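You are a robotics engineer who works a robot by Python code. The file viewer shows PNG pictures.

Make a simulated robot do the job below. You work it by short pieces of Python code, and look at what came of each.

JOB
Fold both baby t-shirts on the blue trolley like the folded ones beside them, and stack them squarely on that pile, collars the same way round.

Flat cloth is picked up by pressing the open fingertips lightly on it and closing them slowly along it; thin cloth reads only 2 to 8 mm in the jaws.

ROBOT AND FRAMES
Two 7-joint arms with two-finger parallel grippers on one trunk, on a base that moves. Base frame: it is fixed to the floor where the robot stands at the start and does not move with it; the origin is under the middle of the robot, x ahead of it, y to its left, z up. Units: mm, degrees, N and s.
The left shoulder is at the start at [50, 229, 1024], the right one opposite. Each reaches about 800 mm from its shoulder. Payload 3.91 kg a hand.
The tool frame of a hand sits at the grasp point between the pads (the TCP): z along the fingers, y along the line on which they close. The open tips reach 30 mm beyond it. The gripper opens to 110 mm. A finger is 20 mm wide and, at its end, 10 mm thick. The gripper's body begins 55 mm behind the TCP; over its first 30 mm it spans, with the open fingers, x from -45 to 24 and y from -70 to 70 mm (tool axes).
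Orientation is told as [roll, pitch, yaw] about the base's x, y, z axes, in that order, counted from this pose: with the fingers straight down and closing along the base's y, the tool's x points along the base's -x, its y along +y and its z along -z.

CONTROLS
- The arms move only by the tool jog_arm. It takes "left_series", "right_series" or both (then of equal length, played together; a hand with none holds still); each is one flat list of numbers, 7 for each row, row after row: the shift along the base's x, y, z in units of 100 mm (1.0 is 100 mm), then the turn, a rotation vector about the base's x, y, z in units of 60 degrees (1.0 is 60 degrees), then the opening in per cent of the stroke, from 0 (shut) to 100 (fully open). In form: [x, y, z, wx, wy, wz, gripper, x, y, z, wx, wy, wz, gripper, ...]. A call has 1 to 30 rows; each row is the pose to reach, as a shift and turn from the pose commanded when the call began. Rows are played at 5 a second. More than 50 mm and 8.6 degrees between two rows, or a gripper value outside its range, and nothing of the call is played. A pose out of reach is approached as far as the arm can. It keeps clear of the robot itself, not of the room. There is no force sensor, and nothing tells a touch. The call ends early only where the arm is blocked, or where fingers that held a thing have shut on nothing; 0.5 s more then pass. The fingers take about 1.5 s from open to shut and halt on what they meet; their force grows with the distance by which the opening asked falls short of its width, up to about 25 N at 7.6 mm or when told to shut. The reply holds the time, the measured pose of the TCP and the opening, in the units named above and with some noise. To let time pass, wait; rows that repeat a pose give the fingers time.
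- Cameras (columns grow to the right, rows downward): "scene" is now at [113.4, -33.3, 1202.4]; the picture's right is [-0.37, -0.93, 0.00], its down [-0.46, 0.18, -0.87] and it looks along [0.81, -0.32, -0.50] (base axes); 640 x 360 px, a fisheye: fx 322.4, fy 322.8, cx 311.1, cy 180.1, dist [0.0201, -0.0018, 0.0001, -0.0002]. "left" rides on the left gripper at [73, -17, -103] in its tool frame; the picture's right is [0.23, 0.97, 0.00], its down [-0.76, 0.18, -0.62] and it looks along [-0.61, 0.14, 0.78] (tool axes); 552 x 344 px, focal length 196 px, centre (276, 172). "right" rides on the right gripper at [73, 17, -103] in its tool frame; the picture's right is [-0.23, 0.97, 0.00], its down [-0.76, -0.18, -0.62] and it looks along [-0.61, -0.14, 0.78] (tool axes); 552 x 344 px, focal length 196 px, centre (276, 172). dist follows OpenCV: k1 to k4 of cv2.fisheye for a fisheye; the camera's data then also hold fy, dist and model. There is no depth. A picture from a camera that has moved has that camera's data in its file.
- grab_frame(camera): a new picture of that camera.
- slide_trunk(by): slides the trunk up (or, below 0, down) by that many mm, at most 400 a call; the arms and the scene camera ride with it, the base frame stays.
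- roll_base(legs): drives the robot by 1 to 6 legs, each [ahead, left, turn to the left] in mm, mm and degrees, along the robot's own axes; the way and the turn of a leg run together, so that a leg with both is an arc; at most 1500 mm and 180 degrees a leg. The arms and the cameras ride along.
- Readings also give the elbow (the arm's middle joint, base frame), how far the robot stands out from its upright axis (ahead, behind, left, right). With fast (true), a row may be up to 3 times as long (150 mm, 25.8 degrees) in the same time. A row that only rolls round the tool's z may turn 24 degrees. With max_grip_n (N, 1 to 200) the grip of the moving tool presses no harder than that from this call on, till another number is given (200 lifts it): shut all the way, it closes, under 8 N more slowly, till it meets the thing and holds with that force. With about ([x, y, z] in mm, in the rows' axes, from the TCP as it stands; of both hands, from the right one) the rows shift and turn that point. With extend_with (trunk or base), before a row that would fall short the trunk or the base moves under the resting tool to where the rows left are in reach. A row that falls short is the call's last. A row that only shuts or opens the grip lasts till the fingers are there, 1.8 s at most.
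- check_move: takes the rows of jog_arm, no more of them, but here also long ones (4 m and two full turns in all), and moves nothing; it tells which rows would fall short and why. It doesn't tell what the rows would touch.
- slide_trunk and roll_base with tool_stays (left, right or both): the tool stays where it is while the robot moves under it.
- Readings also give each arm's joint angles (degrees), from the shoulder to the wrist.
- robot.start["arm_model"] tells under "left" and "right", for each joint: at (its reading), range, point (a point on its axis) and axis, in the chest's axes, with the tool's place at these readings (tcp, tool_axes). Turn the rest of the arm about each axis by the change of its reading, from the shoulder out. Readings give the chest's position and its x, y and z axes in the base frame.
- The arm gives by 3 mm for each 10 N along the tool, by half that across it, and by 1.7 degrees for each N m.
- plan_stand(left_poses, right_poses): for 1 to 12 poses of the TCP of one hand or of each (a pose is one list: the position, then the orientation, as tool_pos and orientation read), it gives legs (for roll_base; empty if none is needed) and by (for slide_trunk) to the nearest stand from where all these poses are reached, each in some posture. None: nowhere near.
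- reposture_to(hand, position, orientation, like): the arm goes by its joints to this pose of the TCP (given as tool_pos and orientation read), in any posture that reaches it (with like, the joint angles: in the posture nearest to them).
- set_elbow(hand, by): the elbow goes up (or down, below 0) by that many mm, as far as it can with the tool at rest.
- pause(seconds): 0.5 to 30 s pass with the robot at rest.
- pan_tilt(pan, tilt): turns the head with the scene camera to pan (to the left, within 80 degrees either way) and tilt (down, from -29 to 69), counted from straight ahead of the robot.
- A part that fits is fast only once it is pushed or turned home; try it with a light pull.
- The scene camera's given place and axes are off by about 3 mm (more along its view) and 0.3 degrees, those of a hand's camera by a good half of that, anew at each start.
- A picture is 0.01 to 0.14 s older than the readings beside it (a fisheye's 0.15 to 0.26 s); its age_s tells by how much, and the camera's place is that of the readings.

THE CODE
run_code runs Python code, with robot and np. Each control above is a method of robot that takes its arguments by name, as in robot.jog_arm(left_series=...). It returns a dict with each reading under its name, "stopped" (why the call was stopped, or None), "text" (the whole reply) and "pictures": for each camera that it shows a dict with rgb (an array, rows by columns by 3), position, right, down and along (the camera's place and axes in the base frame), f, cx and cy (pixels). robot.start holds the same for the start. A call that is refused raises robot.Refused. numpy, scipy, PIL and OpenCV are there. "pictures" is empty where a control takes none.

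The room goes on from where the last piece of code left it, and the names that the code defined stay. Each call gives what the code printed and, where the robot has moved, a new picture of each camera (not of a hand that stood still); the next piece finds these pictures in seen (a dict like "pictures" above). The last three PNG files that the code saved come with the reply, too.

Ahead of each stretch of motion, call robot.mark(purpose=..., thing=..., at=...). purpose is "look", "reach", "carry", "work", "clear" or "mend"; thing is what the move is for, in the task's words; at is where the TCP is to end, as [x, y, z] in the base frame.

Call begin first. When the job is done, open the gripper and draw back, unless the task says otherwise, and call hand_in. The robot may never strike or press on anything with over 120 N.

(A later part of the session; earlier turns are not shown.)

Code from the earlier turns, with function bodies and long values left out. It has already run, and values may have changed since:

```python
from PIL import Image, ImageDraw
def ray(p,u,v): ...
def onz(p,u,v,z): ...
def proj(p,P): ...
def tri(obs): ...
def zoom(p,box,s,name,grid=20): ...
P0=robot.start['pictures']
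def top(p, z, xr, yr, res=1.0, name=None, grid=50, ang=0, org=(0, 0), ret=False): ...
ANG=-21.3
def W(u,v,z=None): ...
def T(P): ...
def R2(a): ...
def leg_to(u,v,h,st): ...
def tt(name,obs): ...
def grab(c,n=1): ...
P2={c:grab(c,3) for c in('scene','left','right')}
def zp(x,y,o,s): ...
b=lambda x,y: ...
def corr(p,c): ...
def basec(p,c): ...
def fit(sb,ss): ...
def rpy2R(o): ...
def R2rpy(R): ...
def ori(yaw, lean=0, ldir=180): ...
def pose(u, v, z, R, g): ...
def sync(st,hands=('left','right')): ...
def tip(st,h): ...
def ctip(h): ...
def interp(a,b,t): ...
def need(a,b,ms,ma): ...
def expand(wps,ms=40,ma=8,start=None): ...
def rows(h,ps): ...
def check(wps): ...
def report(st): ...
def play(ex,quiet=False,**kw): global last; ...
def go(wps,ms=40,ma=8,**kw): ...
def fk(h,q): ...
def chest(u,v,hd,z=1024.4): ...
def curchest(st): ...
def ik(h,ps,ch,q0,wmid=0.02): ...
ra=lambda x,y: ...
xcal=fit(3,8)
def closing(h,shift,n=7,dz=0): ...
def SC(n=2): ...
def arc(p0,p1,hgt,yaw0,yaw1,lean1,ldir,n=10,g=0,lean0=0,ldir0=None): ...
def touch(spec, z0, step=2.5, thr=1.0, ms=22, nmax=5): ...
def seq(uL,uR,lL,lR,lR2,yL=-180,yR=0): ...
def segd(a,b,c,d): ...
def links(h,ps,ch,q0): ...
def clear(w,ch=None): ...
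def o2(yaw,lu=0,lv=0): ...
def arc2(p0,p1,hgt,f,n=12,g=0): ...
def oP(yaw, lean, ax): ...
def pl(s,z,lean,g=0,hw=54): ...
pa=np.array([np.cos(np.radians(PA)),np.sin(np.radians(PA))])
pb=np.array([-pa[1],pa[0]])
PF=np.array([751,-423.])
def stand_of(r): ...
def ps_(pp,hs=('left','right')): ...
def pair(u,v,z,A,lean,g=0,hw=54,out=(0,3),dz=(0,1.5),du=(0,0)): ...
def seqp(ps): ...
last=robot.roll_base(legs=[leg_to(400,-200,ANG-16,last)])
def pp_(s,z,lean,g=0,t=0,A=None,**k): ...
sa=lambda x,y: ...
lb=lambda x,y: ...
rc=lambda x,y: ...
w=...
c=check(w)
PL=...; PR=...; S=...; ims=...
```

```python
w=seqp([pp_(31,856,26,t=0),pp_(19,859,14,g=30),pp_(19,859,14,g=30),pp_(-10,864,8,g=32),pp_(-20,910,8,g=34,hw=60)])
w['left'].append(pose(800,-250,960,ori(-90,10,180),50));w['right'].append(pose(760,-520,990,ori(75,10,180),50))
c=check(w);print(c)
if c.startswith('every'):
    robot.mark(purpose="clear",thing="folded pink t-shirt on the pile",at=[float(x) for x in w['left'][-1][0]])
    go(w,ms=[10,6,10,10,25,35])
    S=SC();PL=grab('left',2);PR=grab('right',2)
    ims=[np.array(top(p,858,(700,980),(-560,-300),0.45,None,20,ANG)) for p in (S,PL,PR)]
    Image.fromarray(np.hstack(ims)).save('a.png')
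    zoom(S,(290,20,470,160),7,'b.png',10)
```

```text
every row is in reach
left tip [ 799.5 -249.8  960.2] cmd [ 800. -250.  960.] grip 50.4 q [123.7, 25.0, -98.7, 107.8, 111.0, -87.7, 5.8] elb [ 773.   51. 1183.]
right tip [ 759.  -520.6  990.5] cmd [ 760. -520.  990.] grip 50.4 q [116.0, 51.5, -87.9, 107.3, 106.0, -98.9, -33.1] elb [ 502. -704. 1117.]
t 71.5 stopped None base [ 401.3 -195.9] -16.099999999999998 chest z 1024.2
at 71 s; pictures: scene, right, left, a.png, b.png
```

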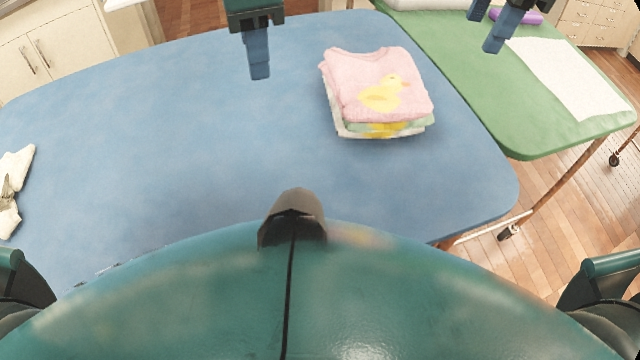

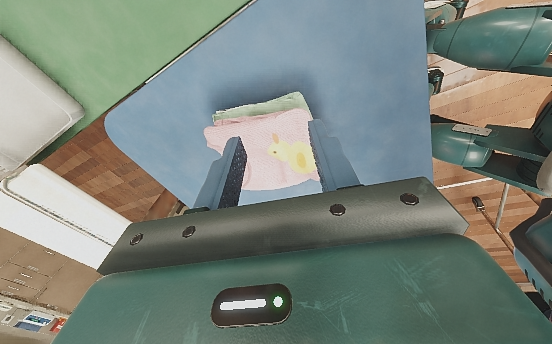

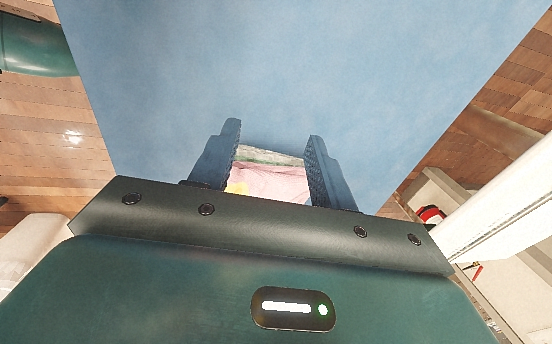

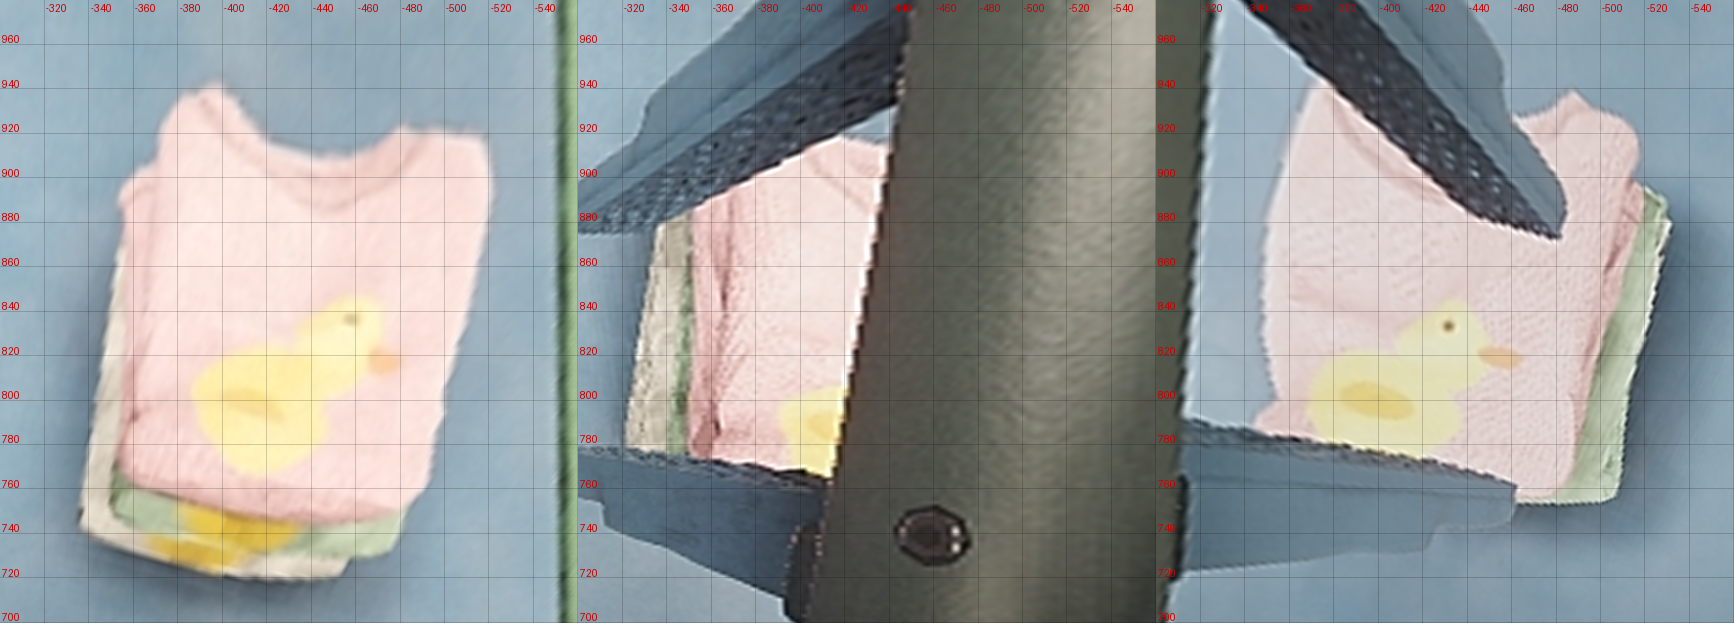

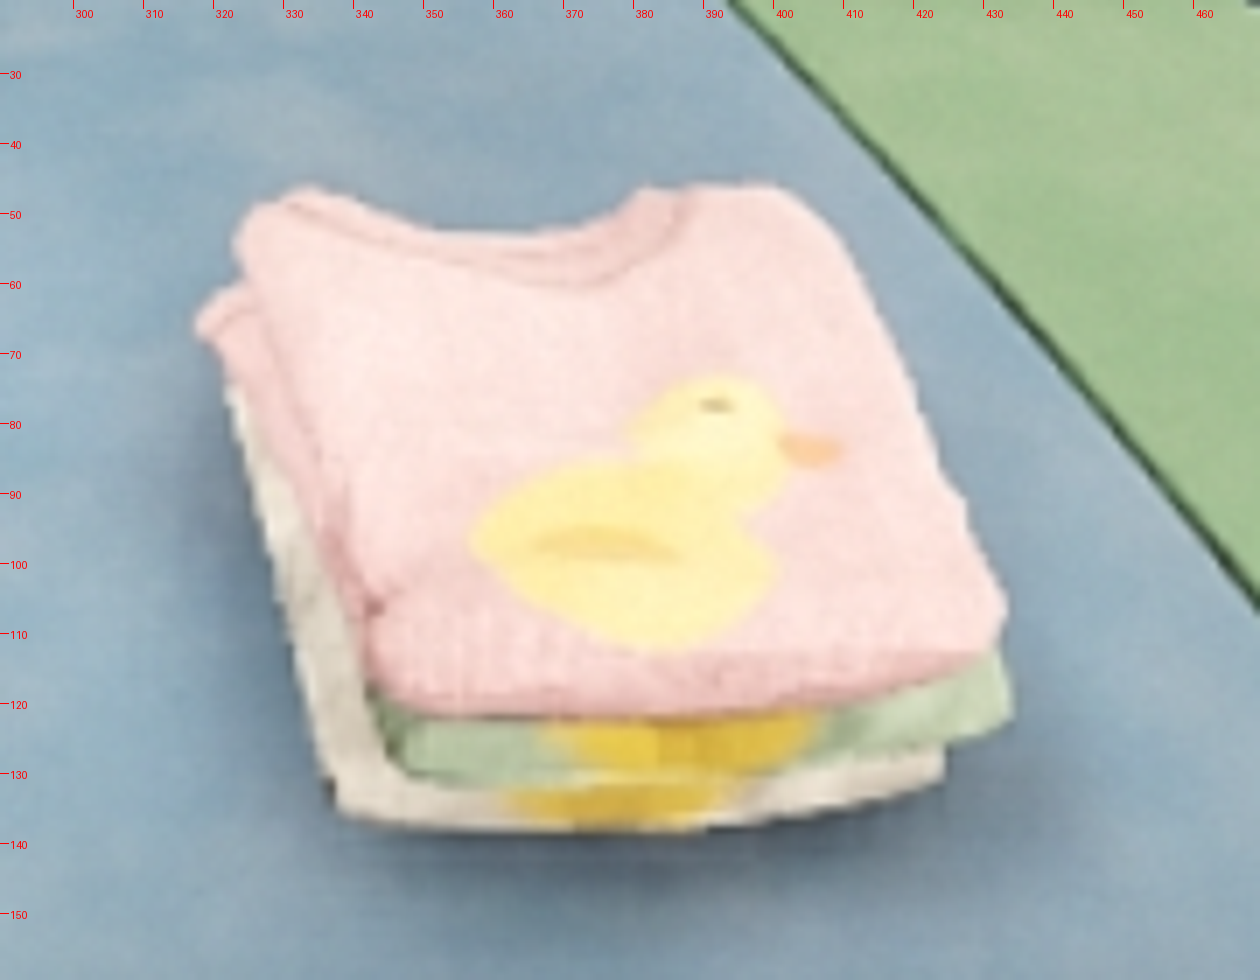

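```python
e=proj(PR,W(833,-432,858));tt('eye',[(S,391.7,77.3),(PR,*e)])
e=proj(PR,W(799,-400,858));tt('wing',[(S,376,97.5),(PR,*e)])
e=proj(PR,W(938,-488,858));tt('collarR',[(S,381,46.5),(PR,*e)])
Spile=S
zoom(P2['scene'],(60,55,190,170),8,'a.png',10)
zoom(P0['scene'],(160,140,250,195),12,'b.png',10)
```

```text
eye [ 820.7 -444.9  876.1] [3. 3.]
wing [ 793.2 -408.2  866.6] [2.7 2.7]
collarR [ 940.  -487.1  850.3] [3.8 3.8]
at 71 s; pictures: a.png, b.png
```

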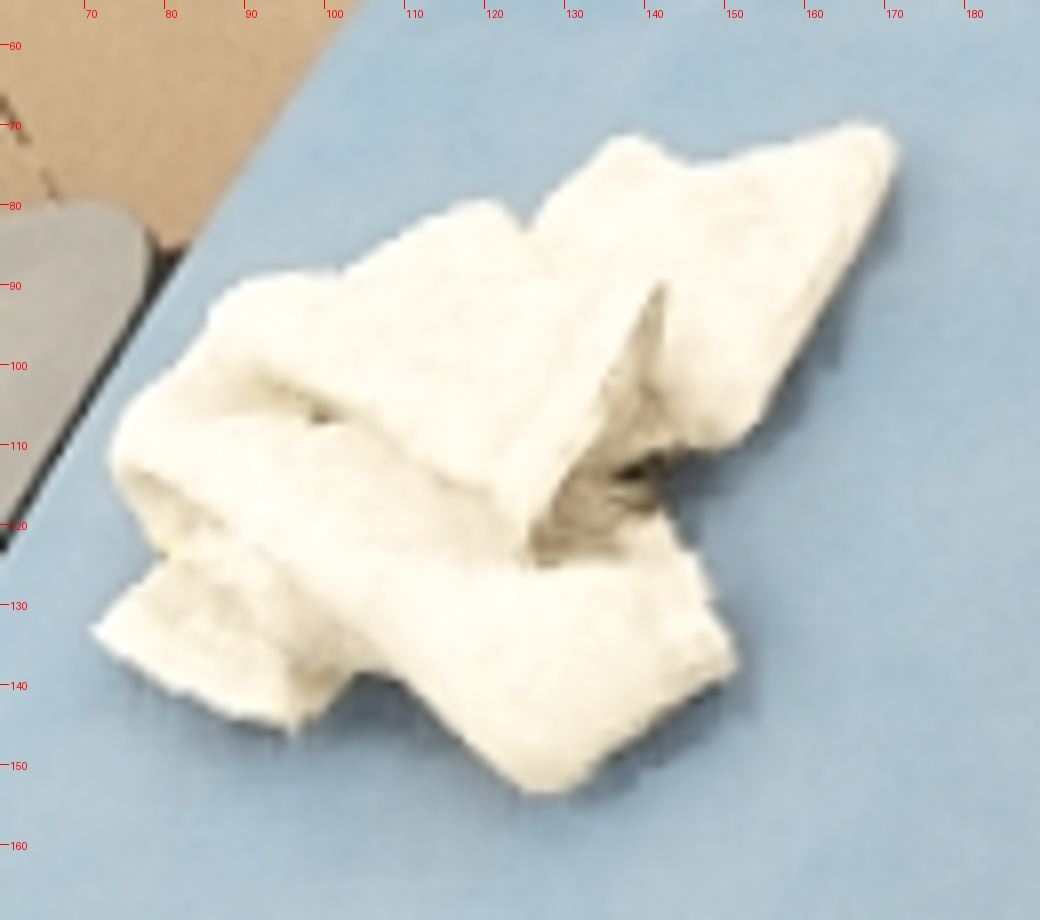

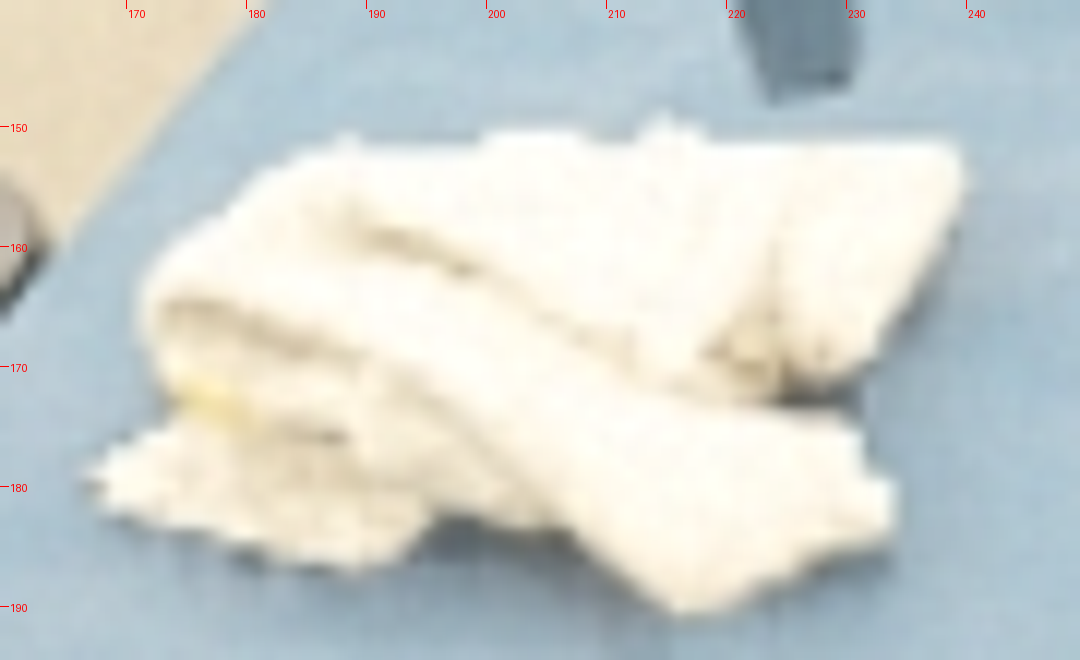

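```python
c0=PF+68*pa-4*pb
Rp=o2(-98,-12,14)
w={'left':[pose(*(c0+[-5,15]),905,Rp,26),pose(*c0,878,Rp,26),pose(*c0,850,Rp,26),pose(*c0,850,Rp,26),pose(*c0,850,Rp,26),pose(*(c0+[-5,10]),915,Rp,26),pose(820,-220,960,o2(-90,-5,5),40)]}
c=check(w);print(c)
if c.startswith('every'):
    robot.mark(purpose="work",thing="pat the folded pink t-shirt flat",at=[float(x) for x in w['left'][2][0]])
    go(w,ms=[40,22,12,10,10,25,42])
    S=SC();PR=grab('right',2)
    Image.fromarray(np.hstack([np.array(Image.fromarray(p['rgb']).crop((300,25,450,150)).resize((900,750),Image.BICUBIC)) for p in(Spile,S)])).save('a.png')
    zoom(PR,(190,80,340,205),6,'b.png',10)
```

```text
every row is in reach
left tip [ 819.6 -219.6  960. ] cmd [ 820. -220.  960.] grip 40.3 q [120.8, 34.5, -97.5, 108.5, 112.2, -86.5, -1.7] elb [ 775.   99. 1159.]
right tip [ 760.  -520.3  990.3] cmd [ 760. -520.  990.] grip 50.4 q [115.9, 51.4, -87.9, 107.3, 105.9, -98.8, -33.1] elb [ 502. -705. 1117.]
t 76.0 stopped None base [ 401.3 -195.9] -16.099999999999998 chest z 1024.6
at 76 s; pictures: scene, left, a.png, b.png
```

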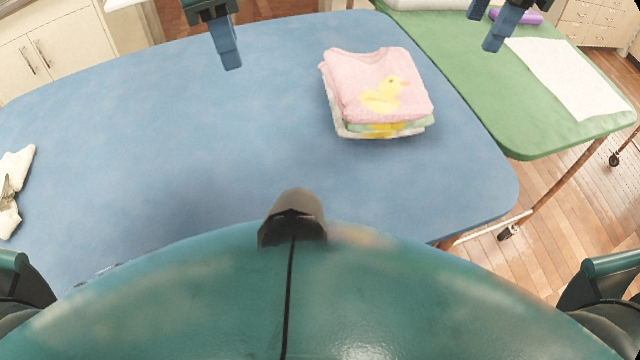

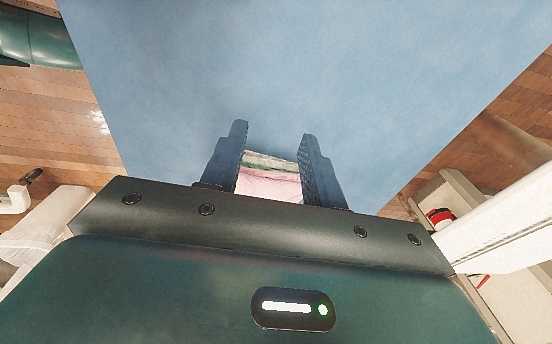

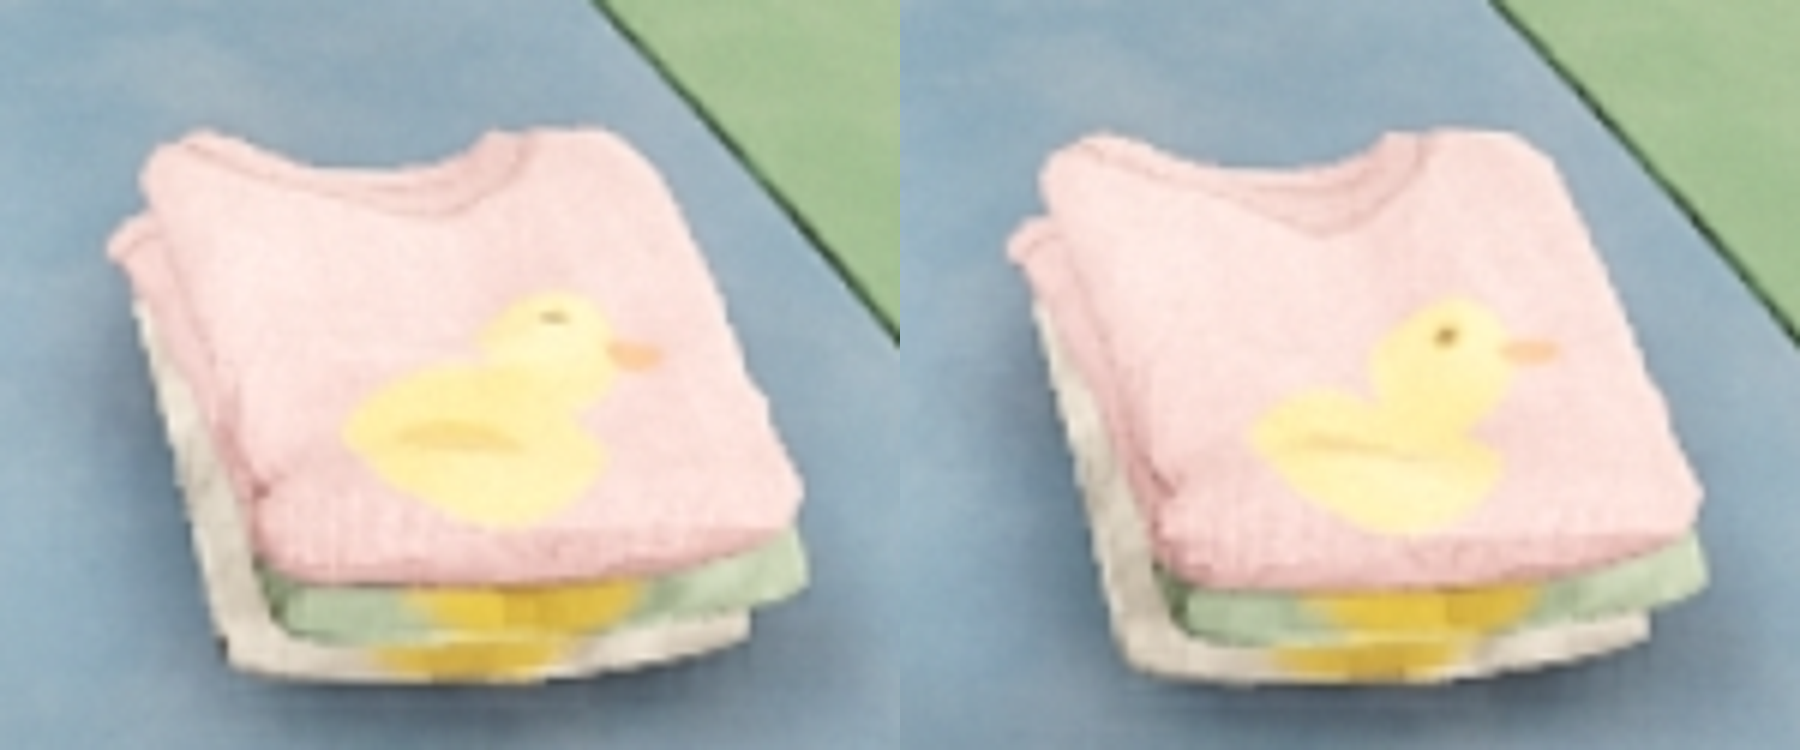

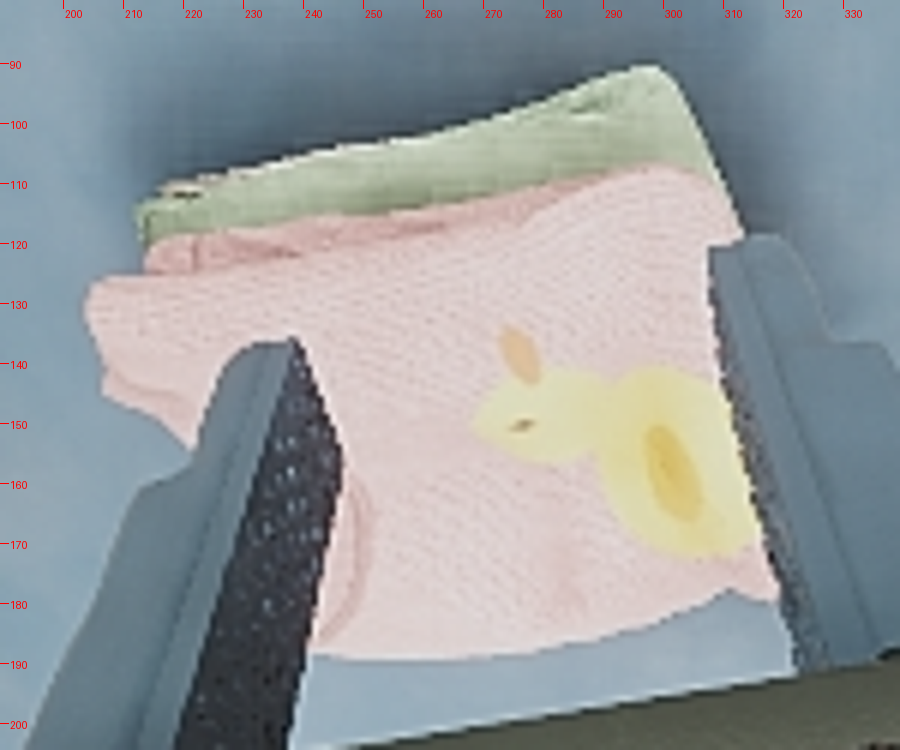

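```python
tt('eye',[(S,390.7,80.4),(PR,276.3,150.2)])
robot.mark(purpose="reach",thing="crumpled white t-shirt",at=[float(x) for x in W(850,250,960)])
last=robot.roll_base(legs=[leg_to(400,10,ANG,last)]);sync(last);report(last)
S=SC(3);PL=grab('left',2)
zoom(S,(60,60,230,210),7,'a.png',10)
```

```text
eye [ 819.8 -443.4  871.7] [3.2 3.2]
left tip [807.6 101.3 959.6] cmd [807.6 101.3 959.6] grip 40.3 q [120.8, 34.3, -97.5, 108.3, 112.2, -86.6, -1.6] elb [ 677.  395. 1159.]
right tip [ 832.3 -203.2  990.4] cmd [ 832.3 -203.2  990.4] grip 50.4 q [115.9, 51.4, -87.9, 107.3, 105.9, -98.8, -33.1] elb [ 635. -451. 1117.]
t 78.6 stopped None base [396.8  10.4] 0.10000000000000142 chest z 1024.7
at 79 s; pictures: scene, right, left, a.png
```

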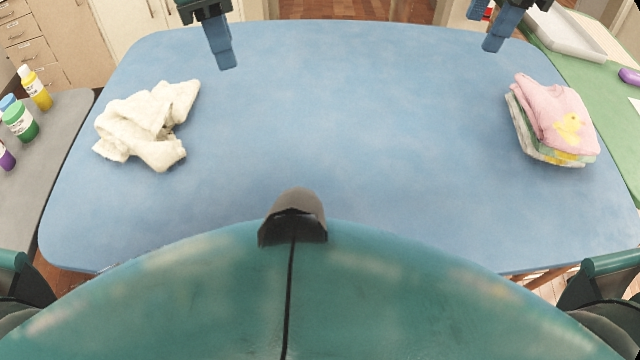

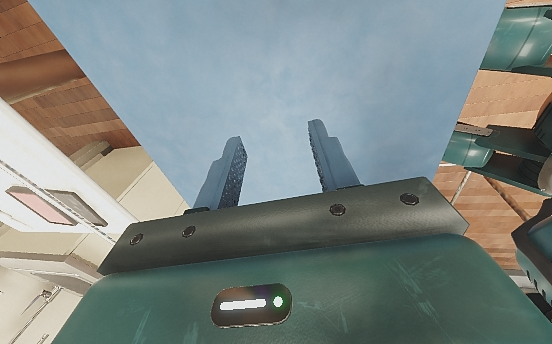

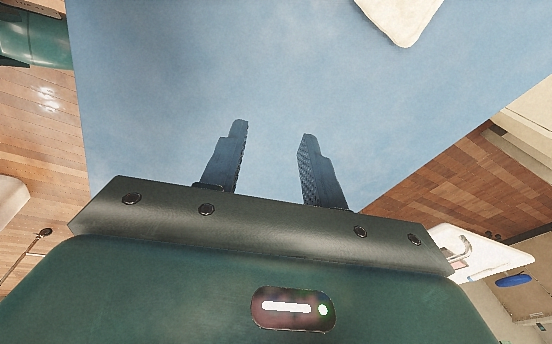

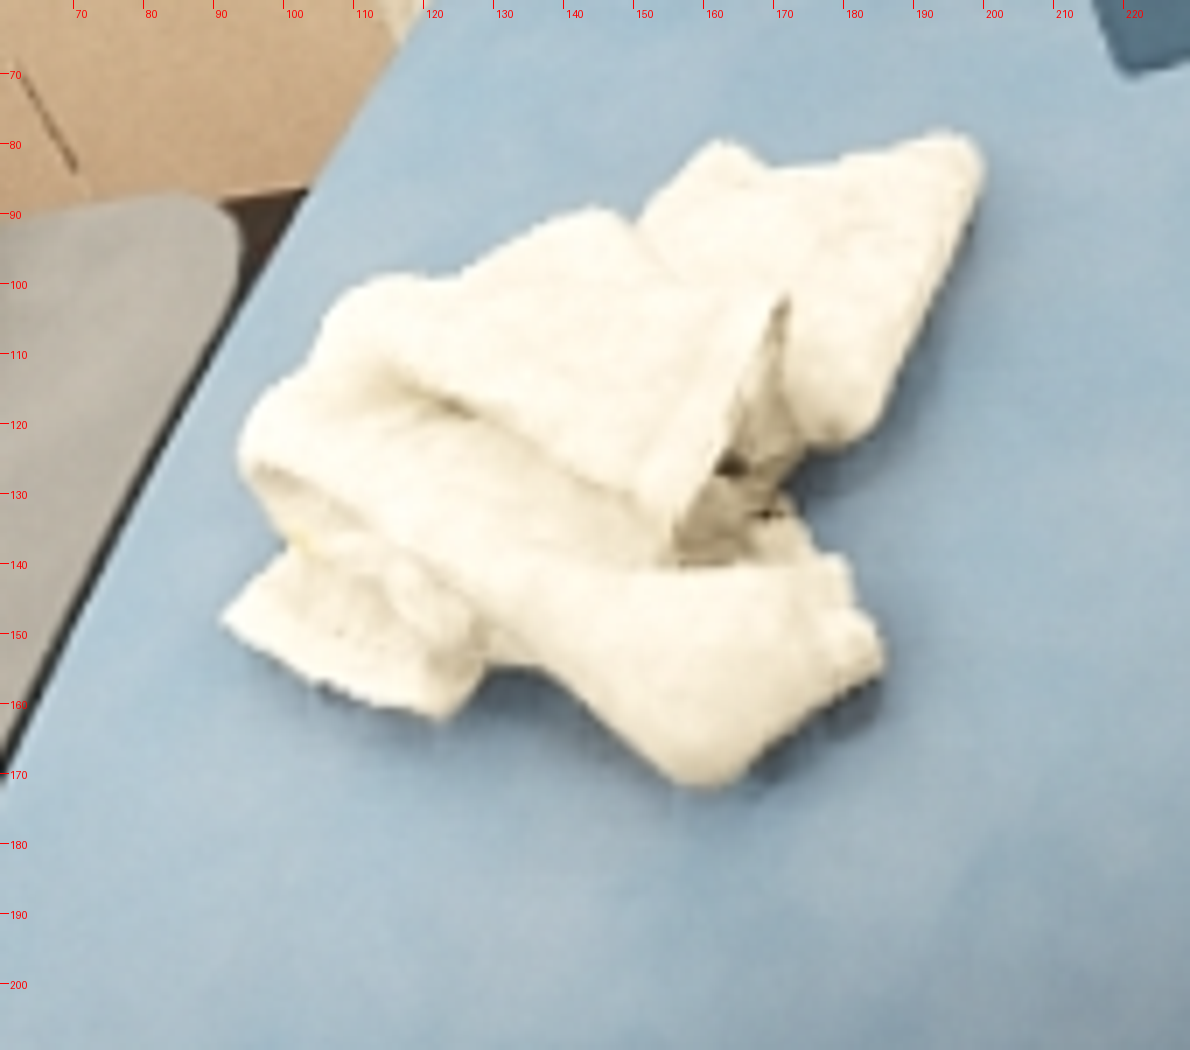

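```python
w={'left':[pose(815,270,945,o2(0),100)]}
c=check(w);print(c)
go(w,ms=35)
PLw=grab('left',3)
def enh(p,box,s,name,grid=10,lo=140):
    a=p['rgb'].astype(float);a=np.clip((a-lo)/(255-lo),0,1)**1.5*255
    zoom(a.astype(np.uint8),box,s,name,grid)
zoom(PLw,(130,0,430,200),5,'a.png',10);enh(PLw,(130,0,430,200),5,'b.png',lo=110)
```

```text
every row is in reach
left tip [815.3 270.  944.9] cmd [815. 270. 945.] grip 99.4 q [126.8, 55.4, -110.4, 106.7, 112.4, -94.5, 48.3] elb [ 604.  481. 1134.]
right tip [ 832.3 -203.   990.3] cmd [ 832.3 -203.2  990.4] grip 50.4 q [115.9, 51.4, -87.9, 107.3, 105.9, -98.8, -33.1] elb [ 635. -451. 1117.]
t 81.1 stopped None base [396.8  10.7] 0.10000000000000142 chest z 1024.5
at 81 s; pictures: scene, left, a.png, b.png
```

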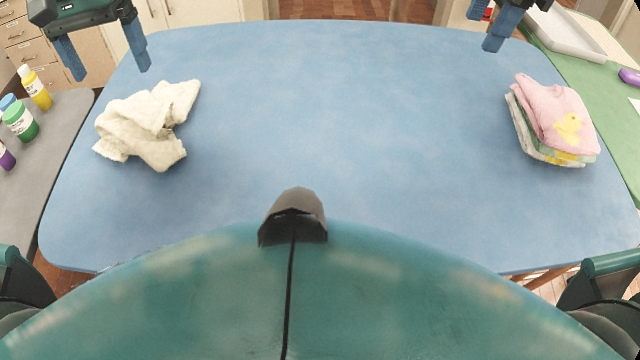

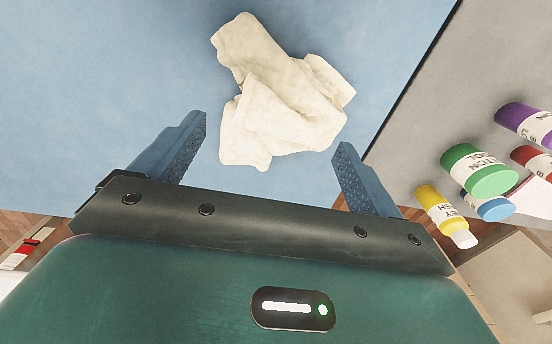

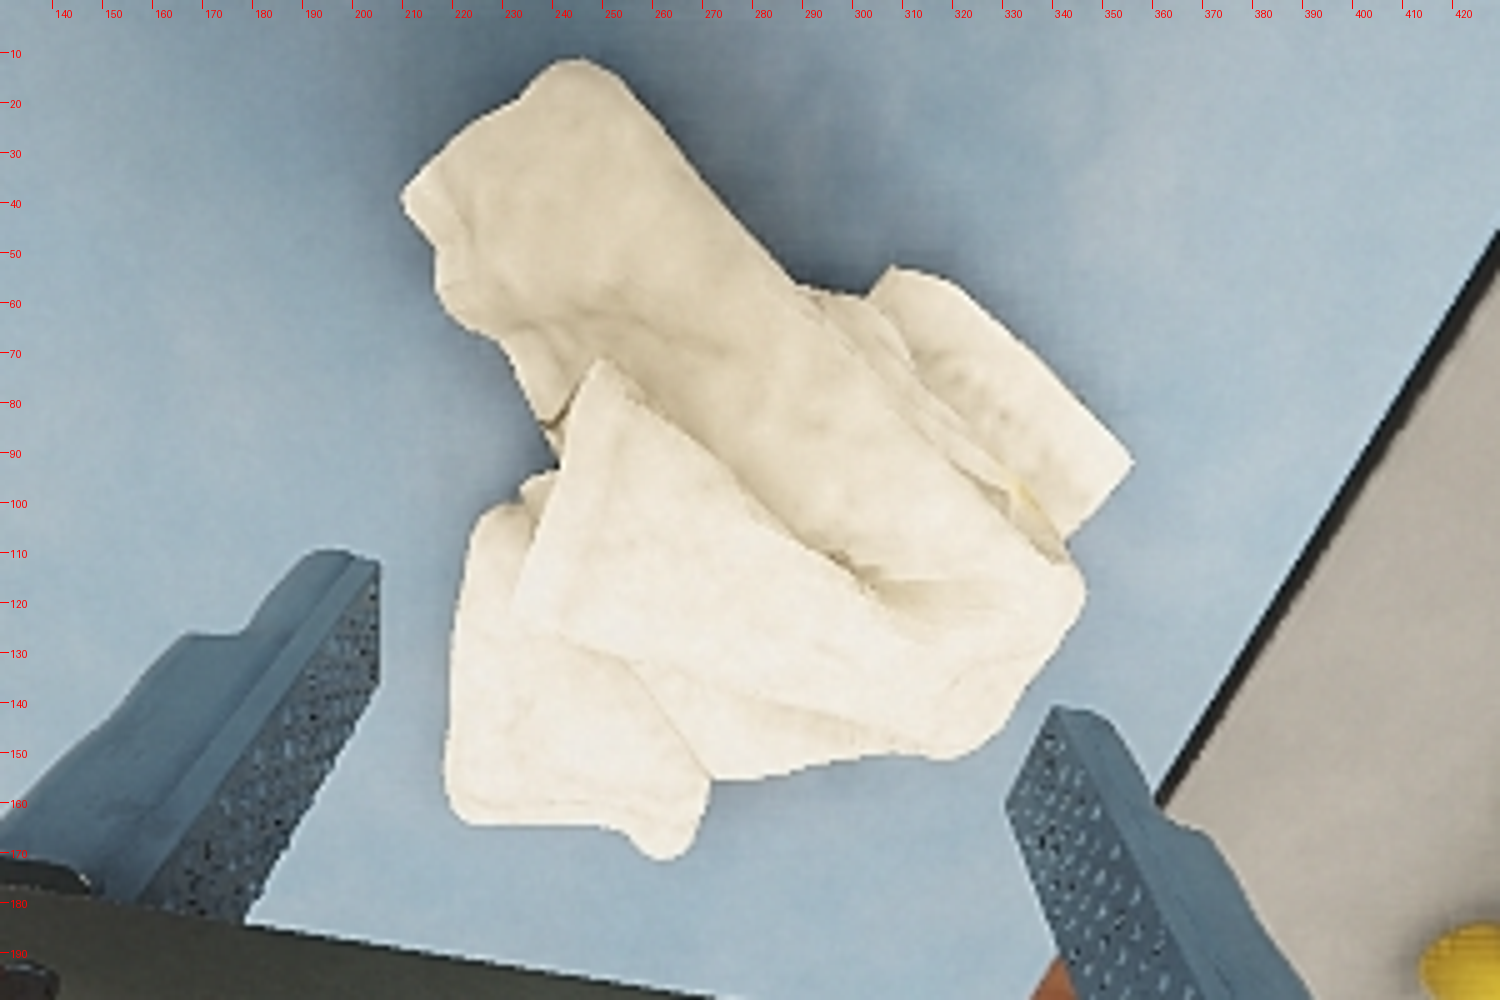

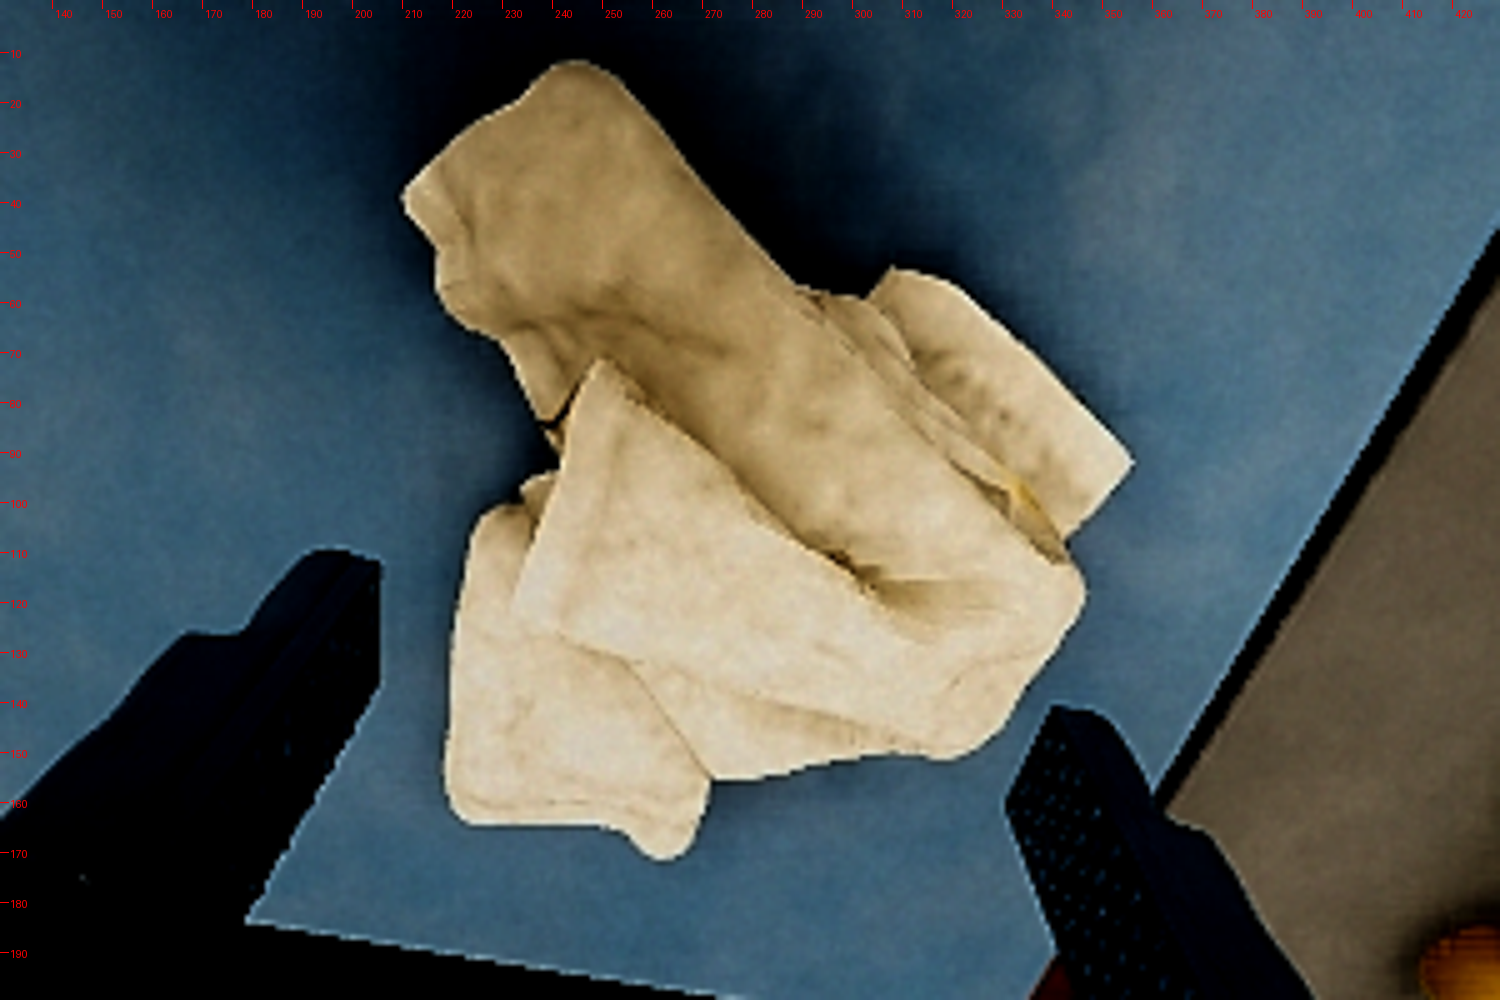

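```python
L1=P2['left'];S1c=corr(P2['scene'],xcal[0:6])
a=tt('cuff near',[(PLw,249.5,71),(L1,457,91.5)])
b=tt('cuff far',[(PLw,231.5,122),(L1,426.5,127),(S,172,101)])
print(np.linalg.norm(a-b))
a=tt('low corner left',[(PLw,356,92),(L1,512,105.5),(S,91,147.5)])
b=tt('low corner right',[(PLw,307.5,52.5),(S,122.5,162.5)])
print(np.linalg.norm(a-b))
tt('right corner',[(PLw,209.5,38.5),(L1,432.5,68.5),(S,185.5,155)])
tt('near bump',[(PLw,245,11),(L1,463,54),(S,160,172)])
tt('far right',[(PLw,220,163),(L1,384.5,154),(S,198,80)])
tt('crease',[(PLw,298,111),(L1,487.5,123),(S,125.5,117.7)])
for p,b in((PLw,0),):
    top(p,835,(720,1000),(150,430),0.3,'a.png',20,ANG)
```

```text
cuff near [795.7 234.4 827.7] [1.2 1.2]
cuff far [859.8 222.2 840.3] [1.4 3.5 4.3]
66.47995295400641
low corner left [793.4 372.7 812.9] [0.3 3.2 3.5]
low corner right [764.9 297.8 810. ] [1.3 1.3]
80.1760435447595
right corner [775.6 185.7 809.4] [2.8 3.7 4.5]
near bump [744.7 220.8 807.7] [0.8 3.9 4.5]
far right [949.  205.9 810.2] [2.2 5.2 4.8]
crease [822.4 298.1 853.1] [1.6 4.7 4. ]
at 81 s; pictures: a.png
```

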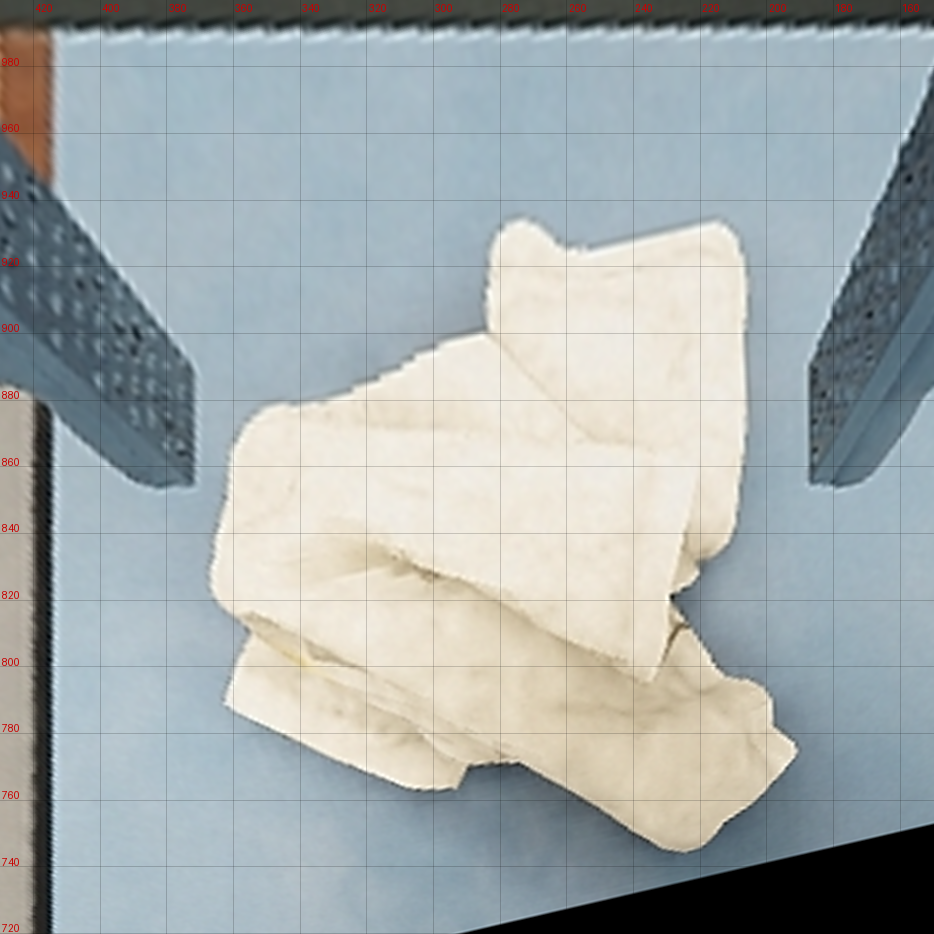

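```python
gL=np.array([786,354.])+7*np.array([.935,-.35])
w={'left':[pose(*gL,872,o2(-110,-4,1),30)]}
c=check(w);print(c)
robot.mark(purpose="reach",thing="sleeve cuff of the white t-shirt",at=[float(x) for x in W(*gL,834)])
go(w,ms=35)
PL=grab('left',3)
enh(PL,(150,40,450,215),5,'a.png',lo=90)
top(PL,810,(730,900),(250,420),0.2,'b.png',20,ANG)
```

```text
every row is in reach
left tip [793.1 352.1 871.7] cmd [792.5 351.6 872. ] grip 30.2 q [116.5, 75.3, -107.4, 115.6, 98.1, -91.0, -70.6] elb [ 535.  532. 1063.]
right tip [ 832.3 -202.9  990.4] cmd [ 832.3 -203.2  990.4] grip 50.4 q [115.9, 51.5, -87.9, 107.4, 105.8, -98.8, -33.0] elb [ 635. -451. 1117.]
t 84.3 stopped None base [396.8  10.7] 0.10000000000000142 chest z 1025.1
at 84 s; pictures: scene, left, a.png, b.png
```

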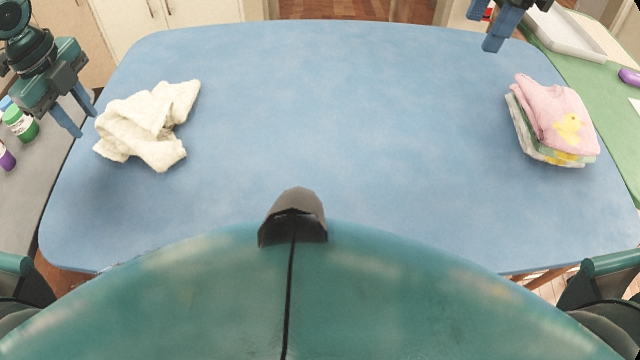

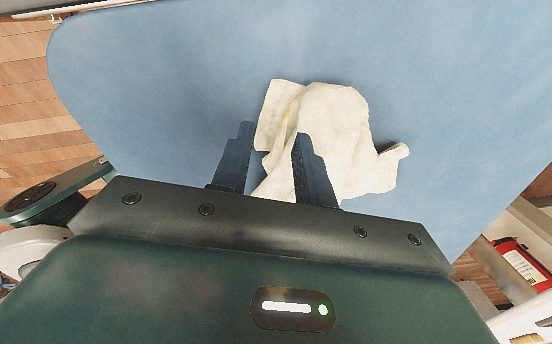

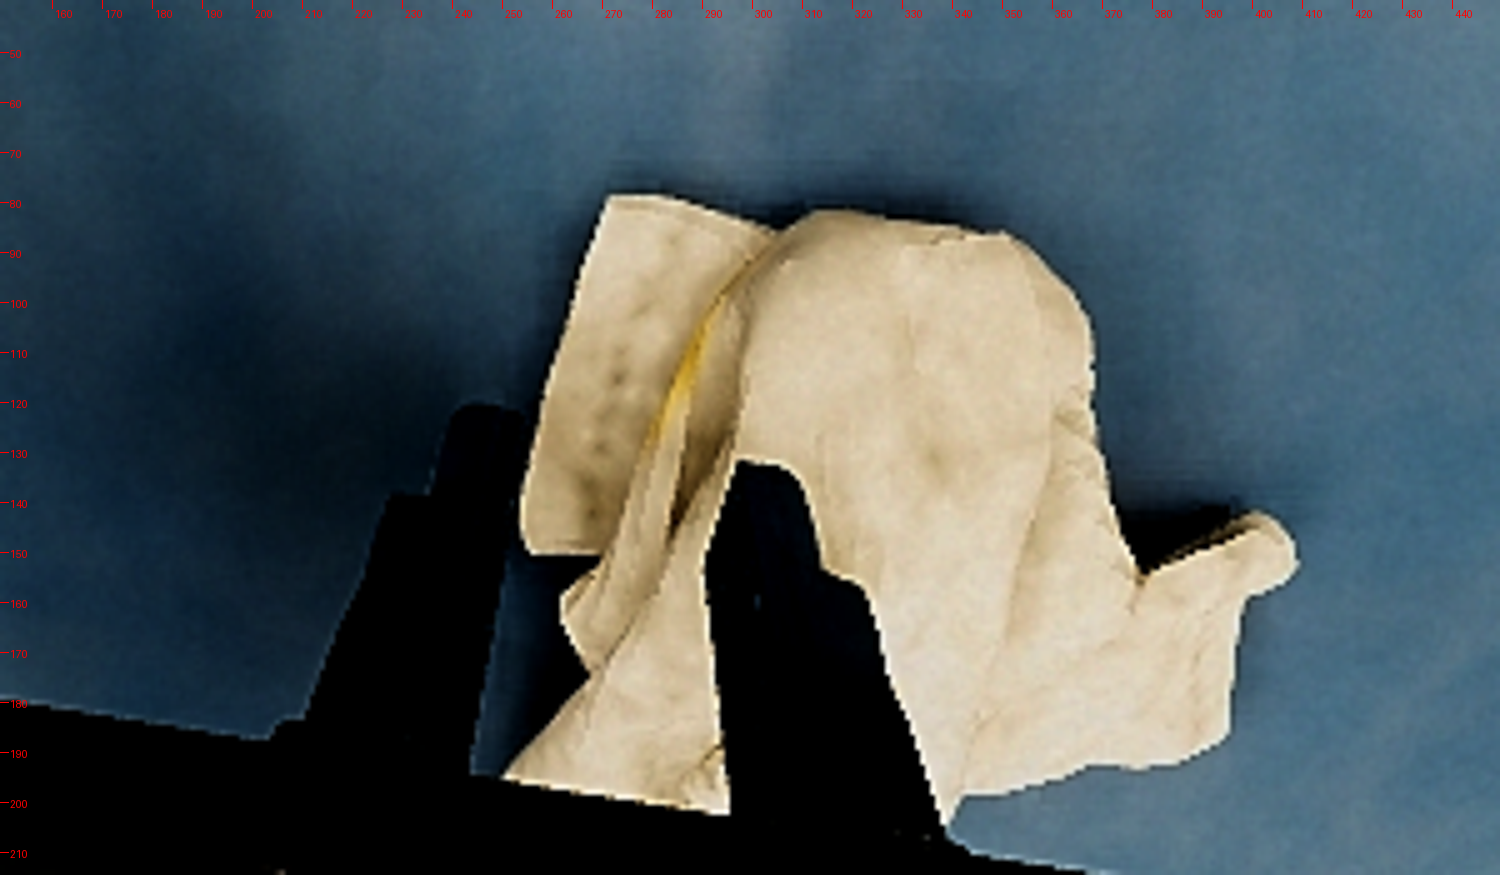

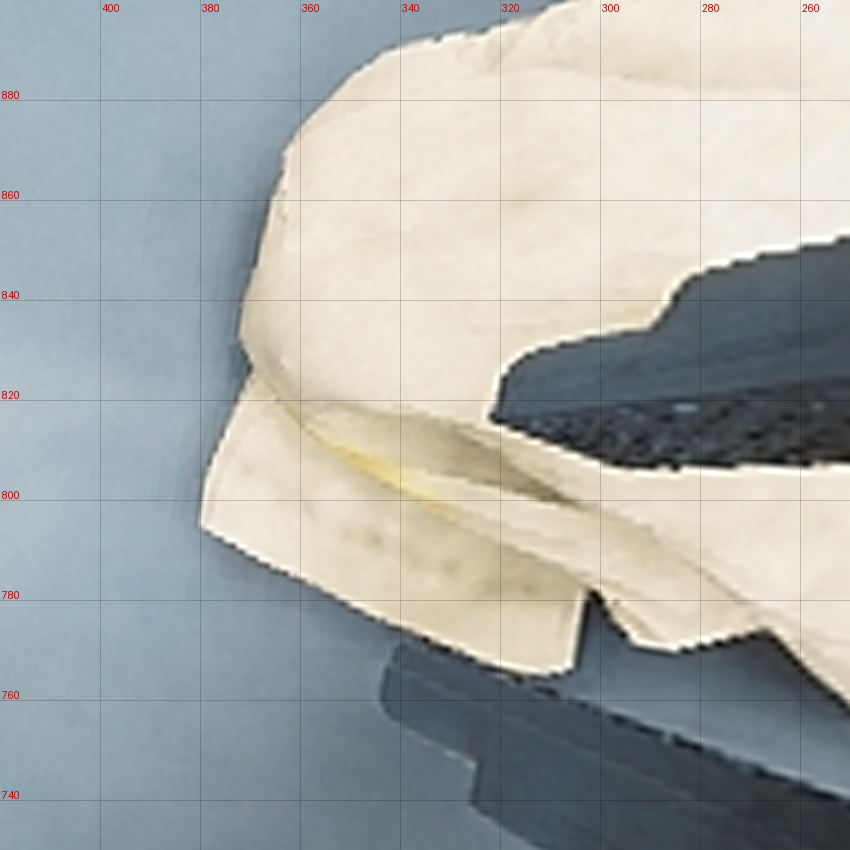

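```python
touch({'left':(789,345,o2(-111,-3,1),29)},{'left':803},ms=18,step=2)
robot.mark(purpose="work",thing="pinch the cuff of the white t-shirt to spread it",at=[float(x) for x in W(798,342,834)])
play({'left':closing('left',8*np.array([.935,-.35]),n=6)})
PL=grab('left',2);enh(PL,(180,40,420,215),5,'a.png',lo=60)
```

```text
{'left': (803, 4.6)}
left tip [790.1 345.1 807.6] cmd [789. 345. 803.] grip 30.5 q [111.9, 75.2, -114.3, 117.9, 91.9, -81.3, -69.6] elb [ 538.  532. 1053.]
right tip [ 831.7 -203.5  990.7] cmd [ 832.3 -203.2  990.4] grip 50.4 q [116.0, 51.4, -87.8, 107.3, 105.9, -98.9, -33.1] elb [ 635. -451. 1116.]
t 85.5 stopped None base [396.8  10.8] 0.10000000000000142 chest z 1024.2
left tip [796.3 342.2 808.2] cmd [796.5 342.2 803. ] grip 3.9 q [111.5, 73.8, -113.9, 116.8, 92.2, -81.1, -69.3] elb [ 546.  530. 1054.]
right tip [ 831.7 -203.7  990.6] cmd [ 832.3 -203.2  990.4] grip 50.4 q [116.0, 51.4, -87.8, 107.2, 105.9, -98.9, -33.1] elb [ 635. -451. 1116.]
t 87.5 stopped None base [396.8  10.7] 0.10000000000000142 chest z 1023.9
at 89 s; pictures: scene, left, a.png
```

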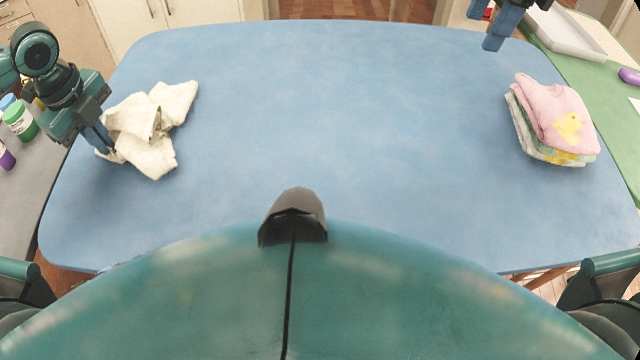

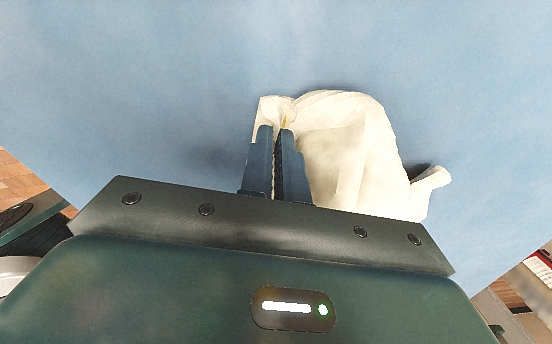

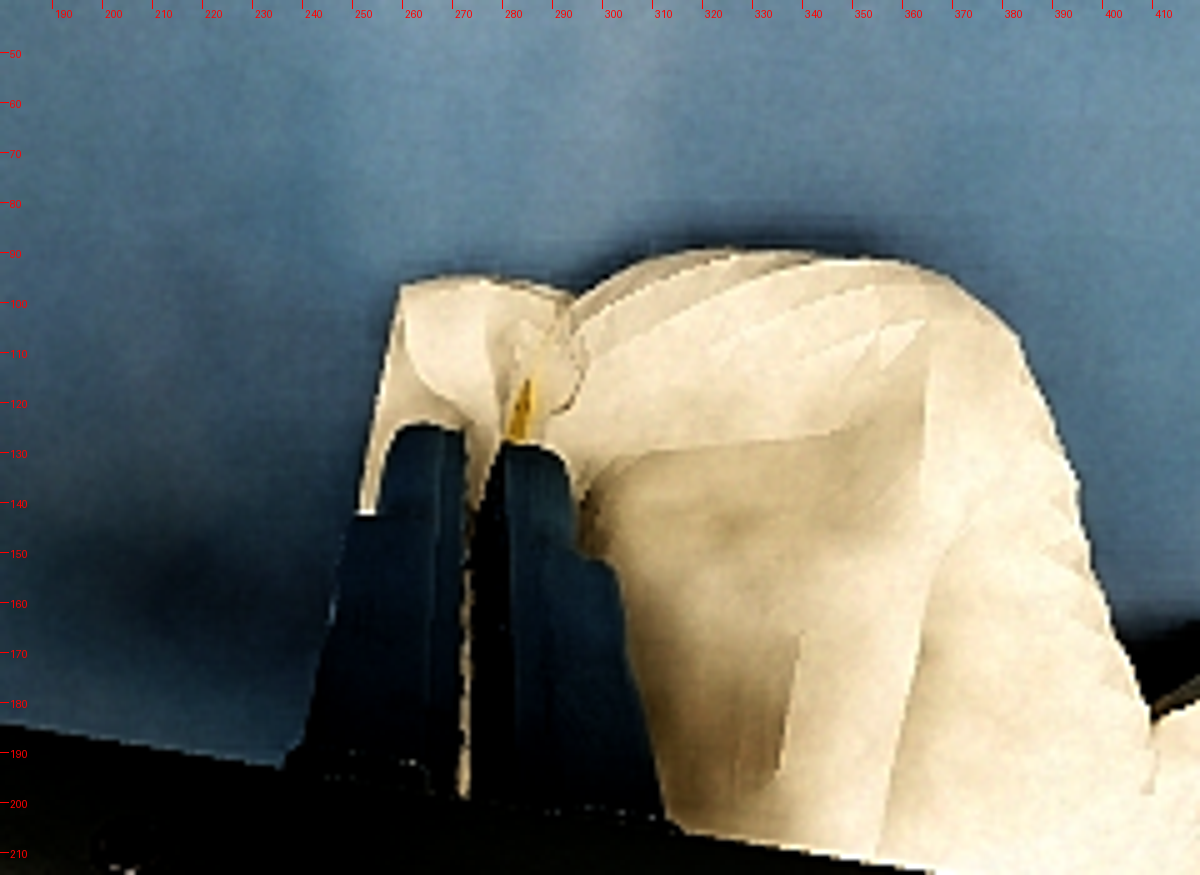

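```python
w={'left':[pose(780,335,840,o2(-111,-3,1),0),pose(790,290,920,o2(-105,-10,3),0),pose(815,220,1030,o2(-100,-20,6),0)]}
c=check(w);print(c)
robot.mark(purpose="work",thing="lift the white t-shirt by its cuff to shake it out",at=[float(x) for x in w['left'][-1][0]])
go(w,ms=[16,26,30])
S=SC();PL=grab('left',2);zoom(S,(60,0,330,200),5,'a.png',10);enh(PL,(130,0,430,215),4,'b.png',lo=60)
```

```text
every row is in reach
left tip [ 815.2  219.6 1030.6] cmd [ 815.  220. 1030.] grip 2.2 q [132.2, 56.6, -97.7, 114.8, 108.7, -89.9, -41.1] elb [ 586.  485. 1148.]
right tip [ 832.5 -203.2  990.5] cmd [ 832.3 -203.2  990.4] grip 50.4 q [116.0, 51.4, -87.8, 107.2, 105.9, -98.9, -33.1] elb [ 635. -451. 1116.]
t 93.7 stopped None base [396.8  10.7] 0.10000000000000142 chest z 1024.0
at 94 s; pictures: scene, left, a.png, b.png
```

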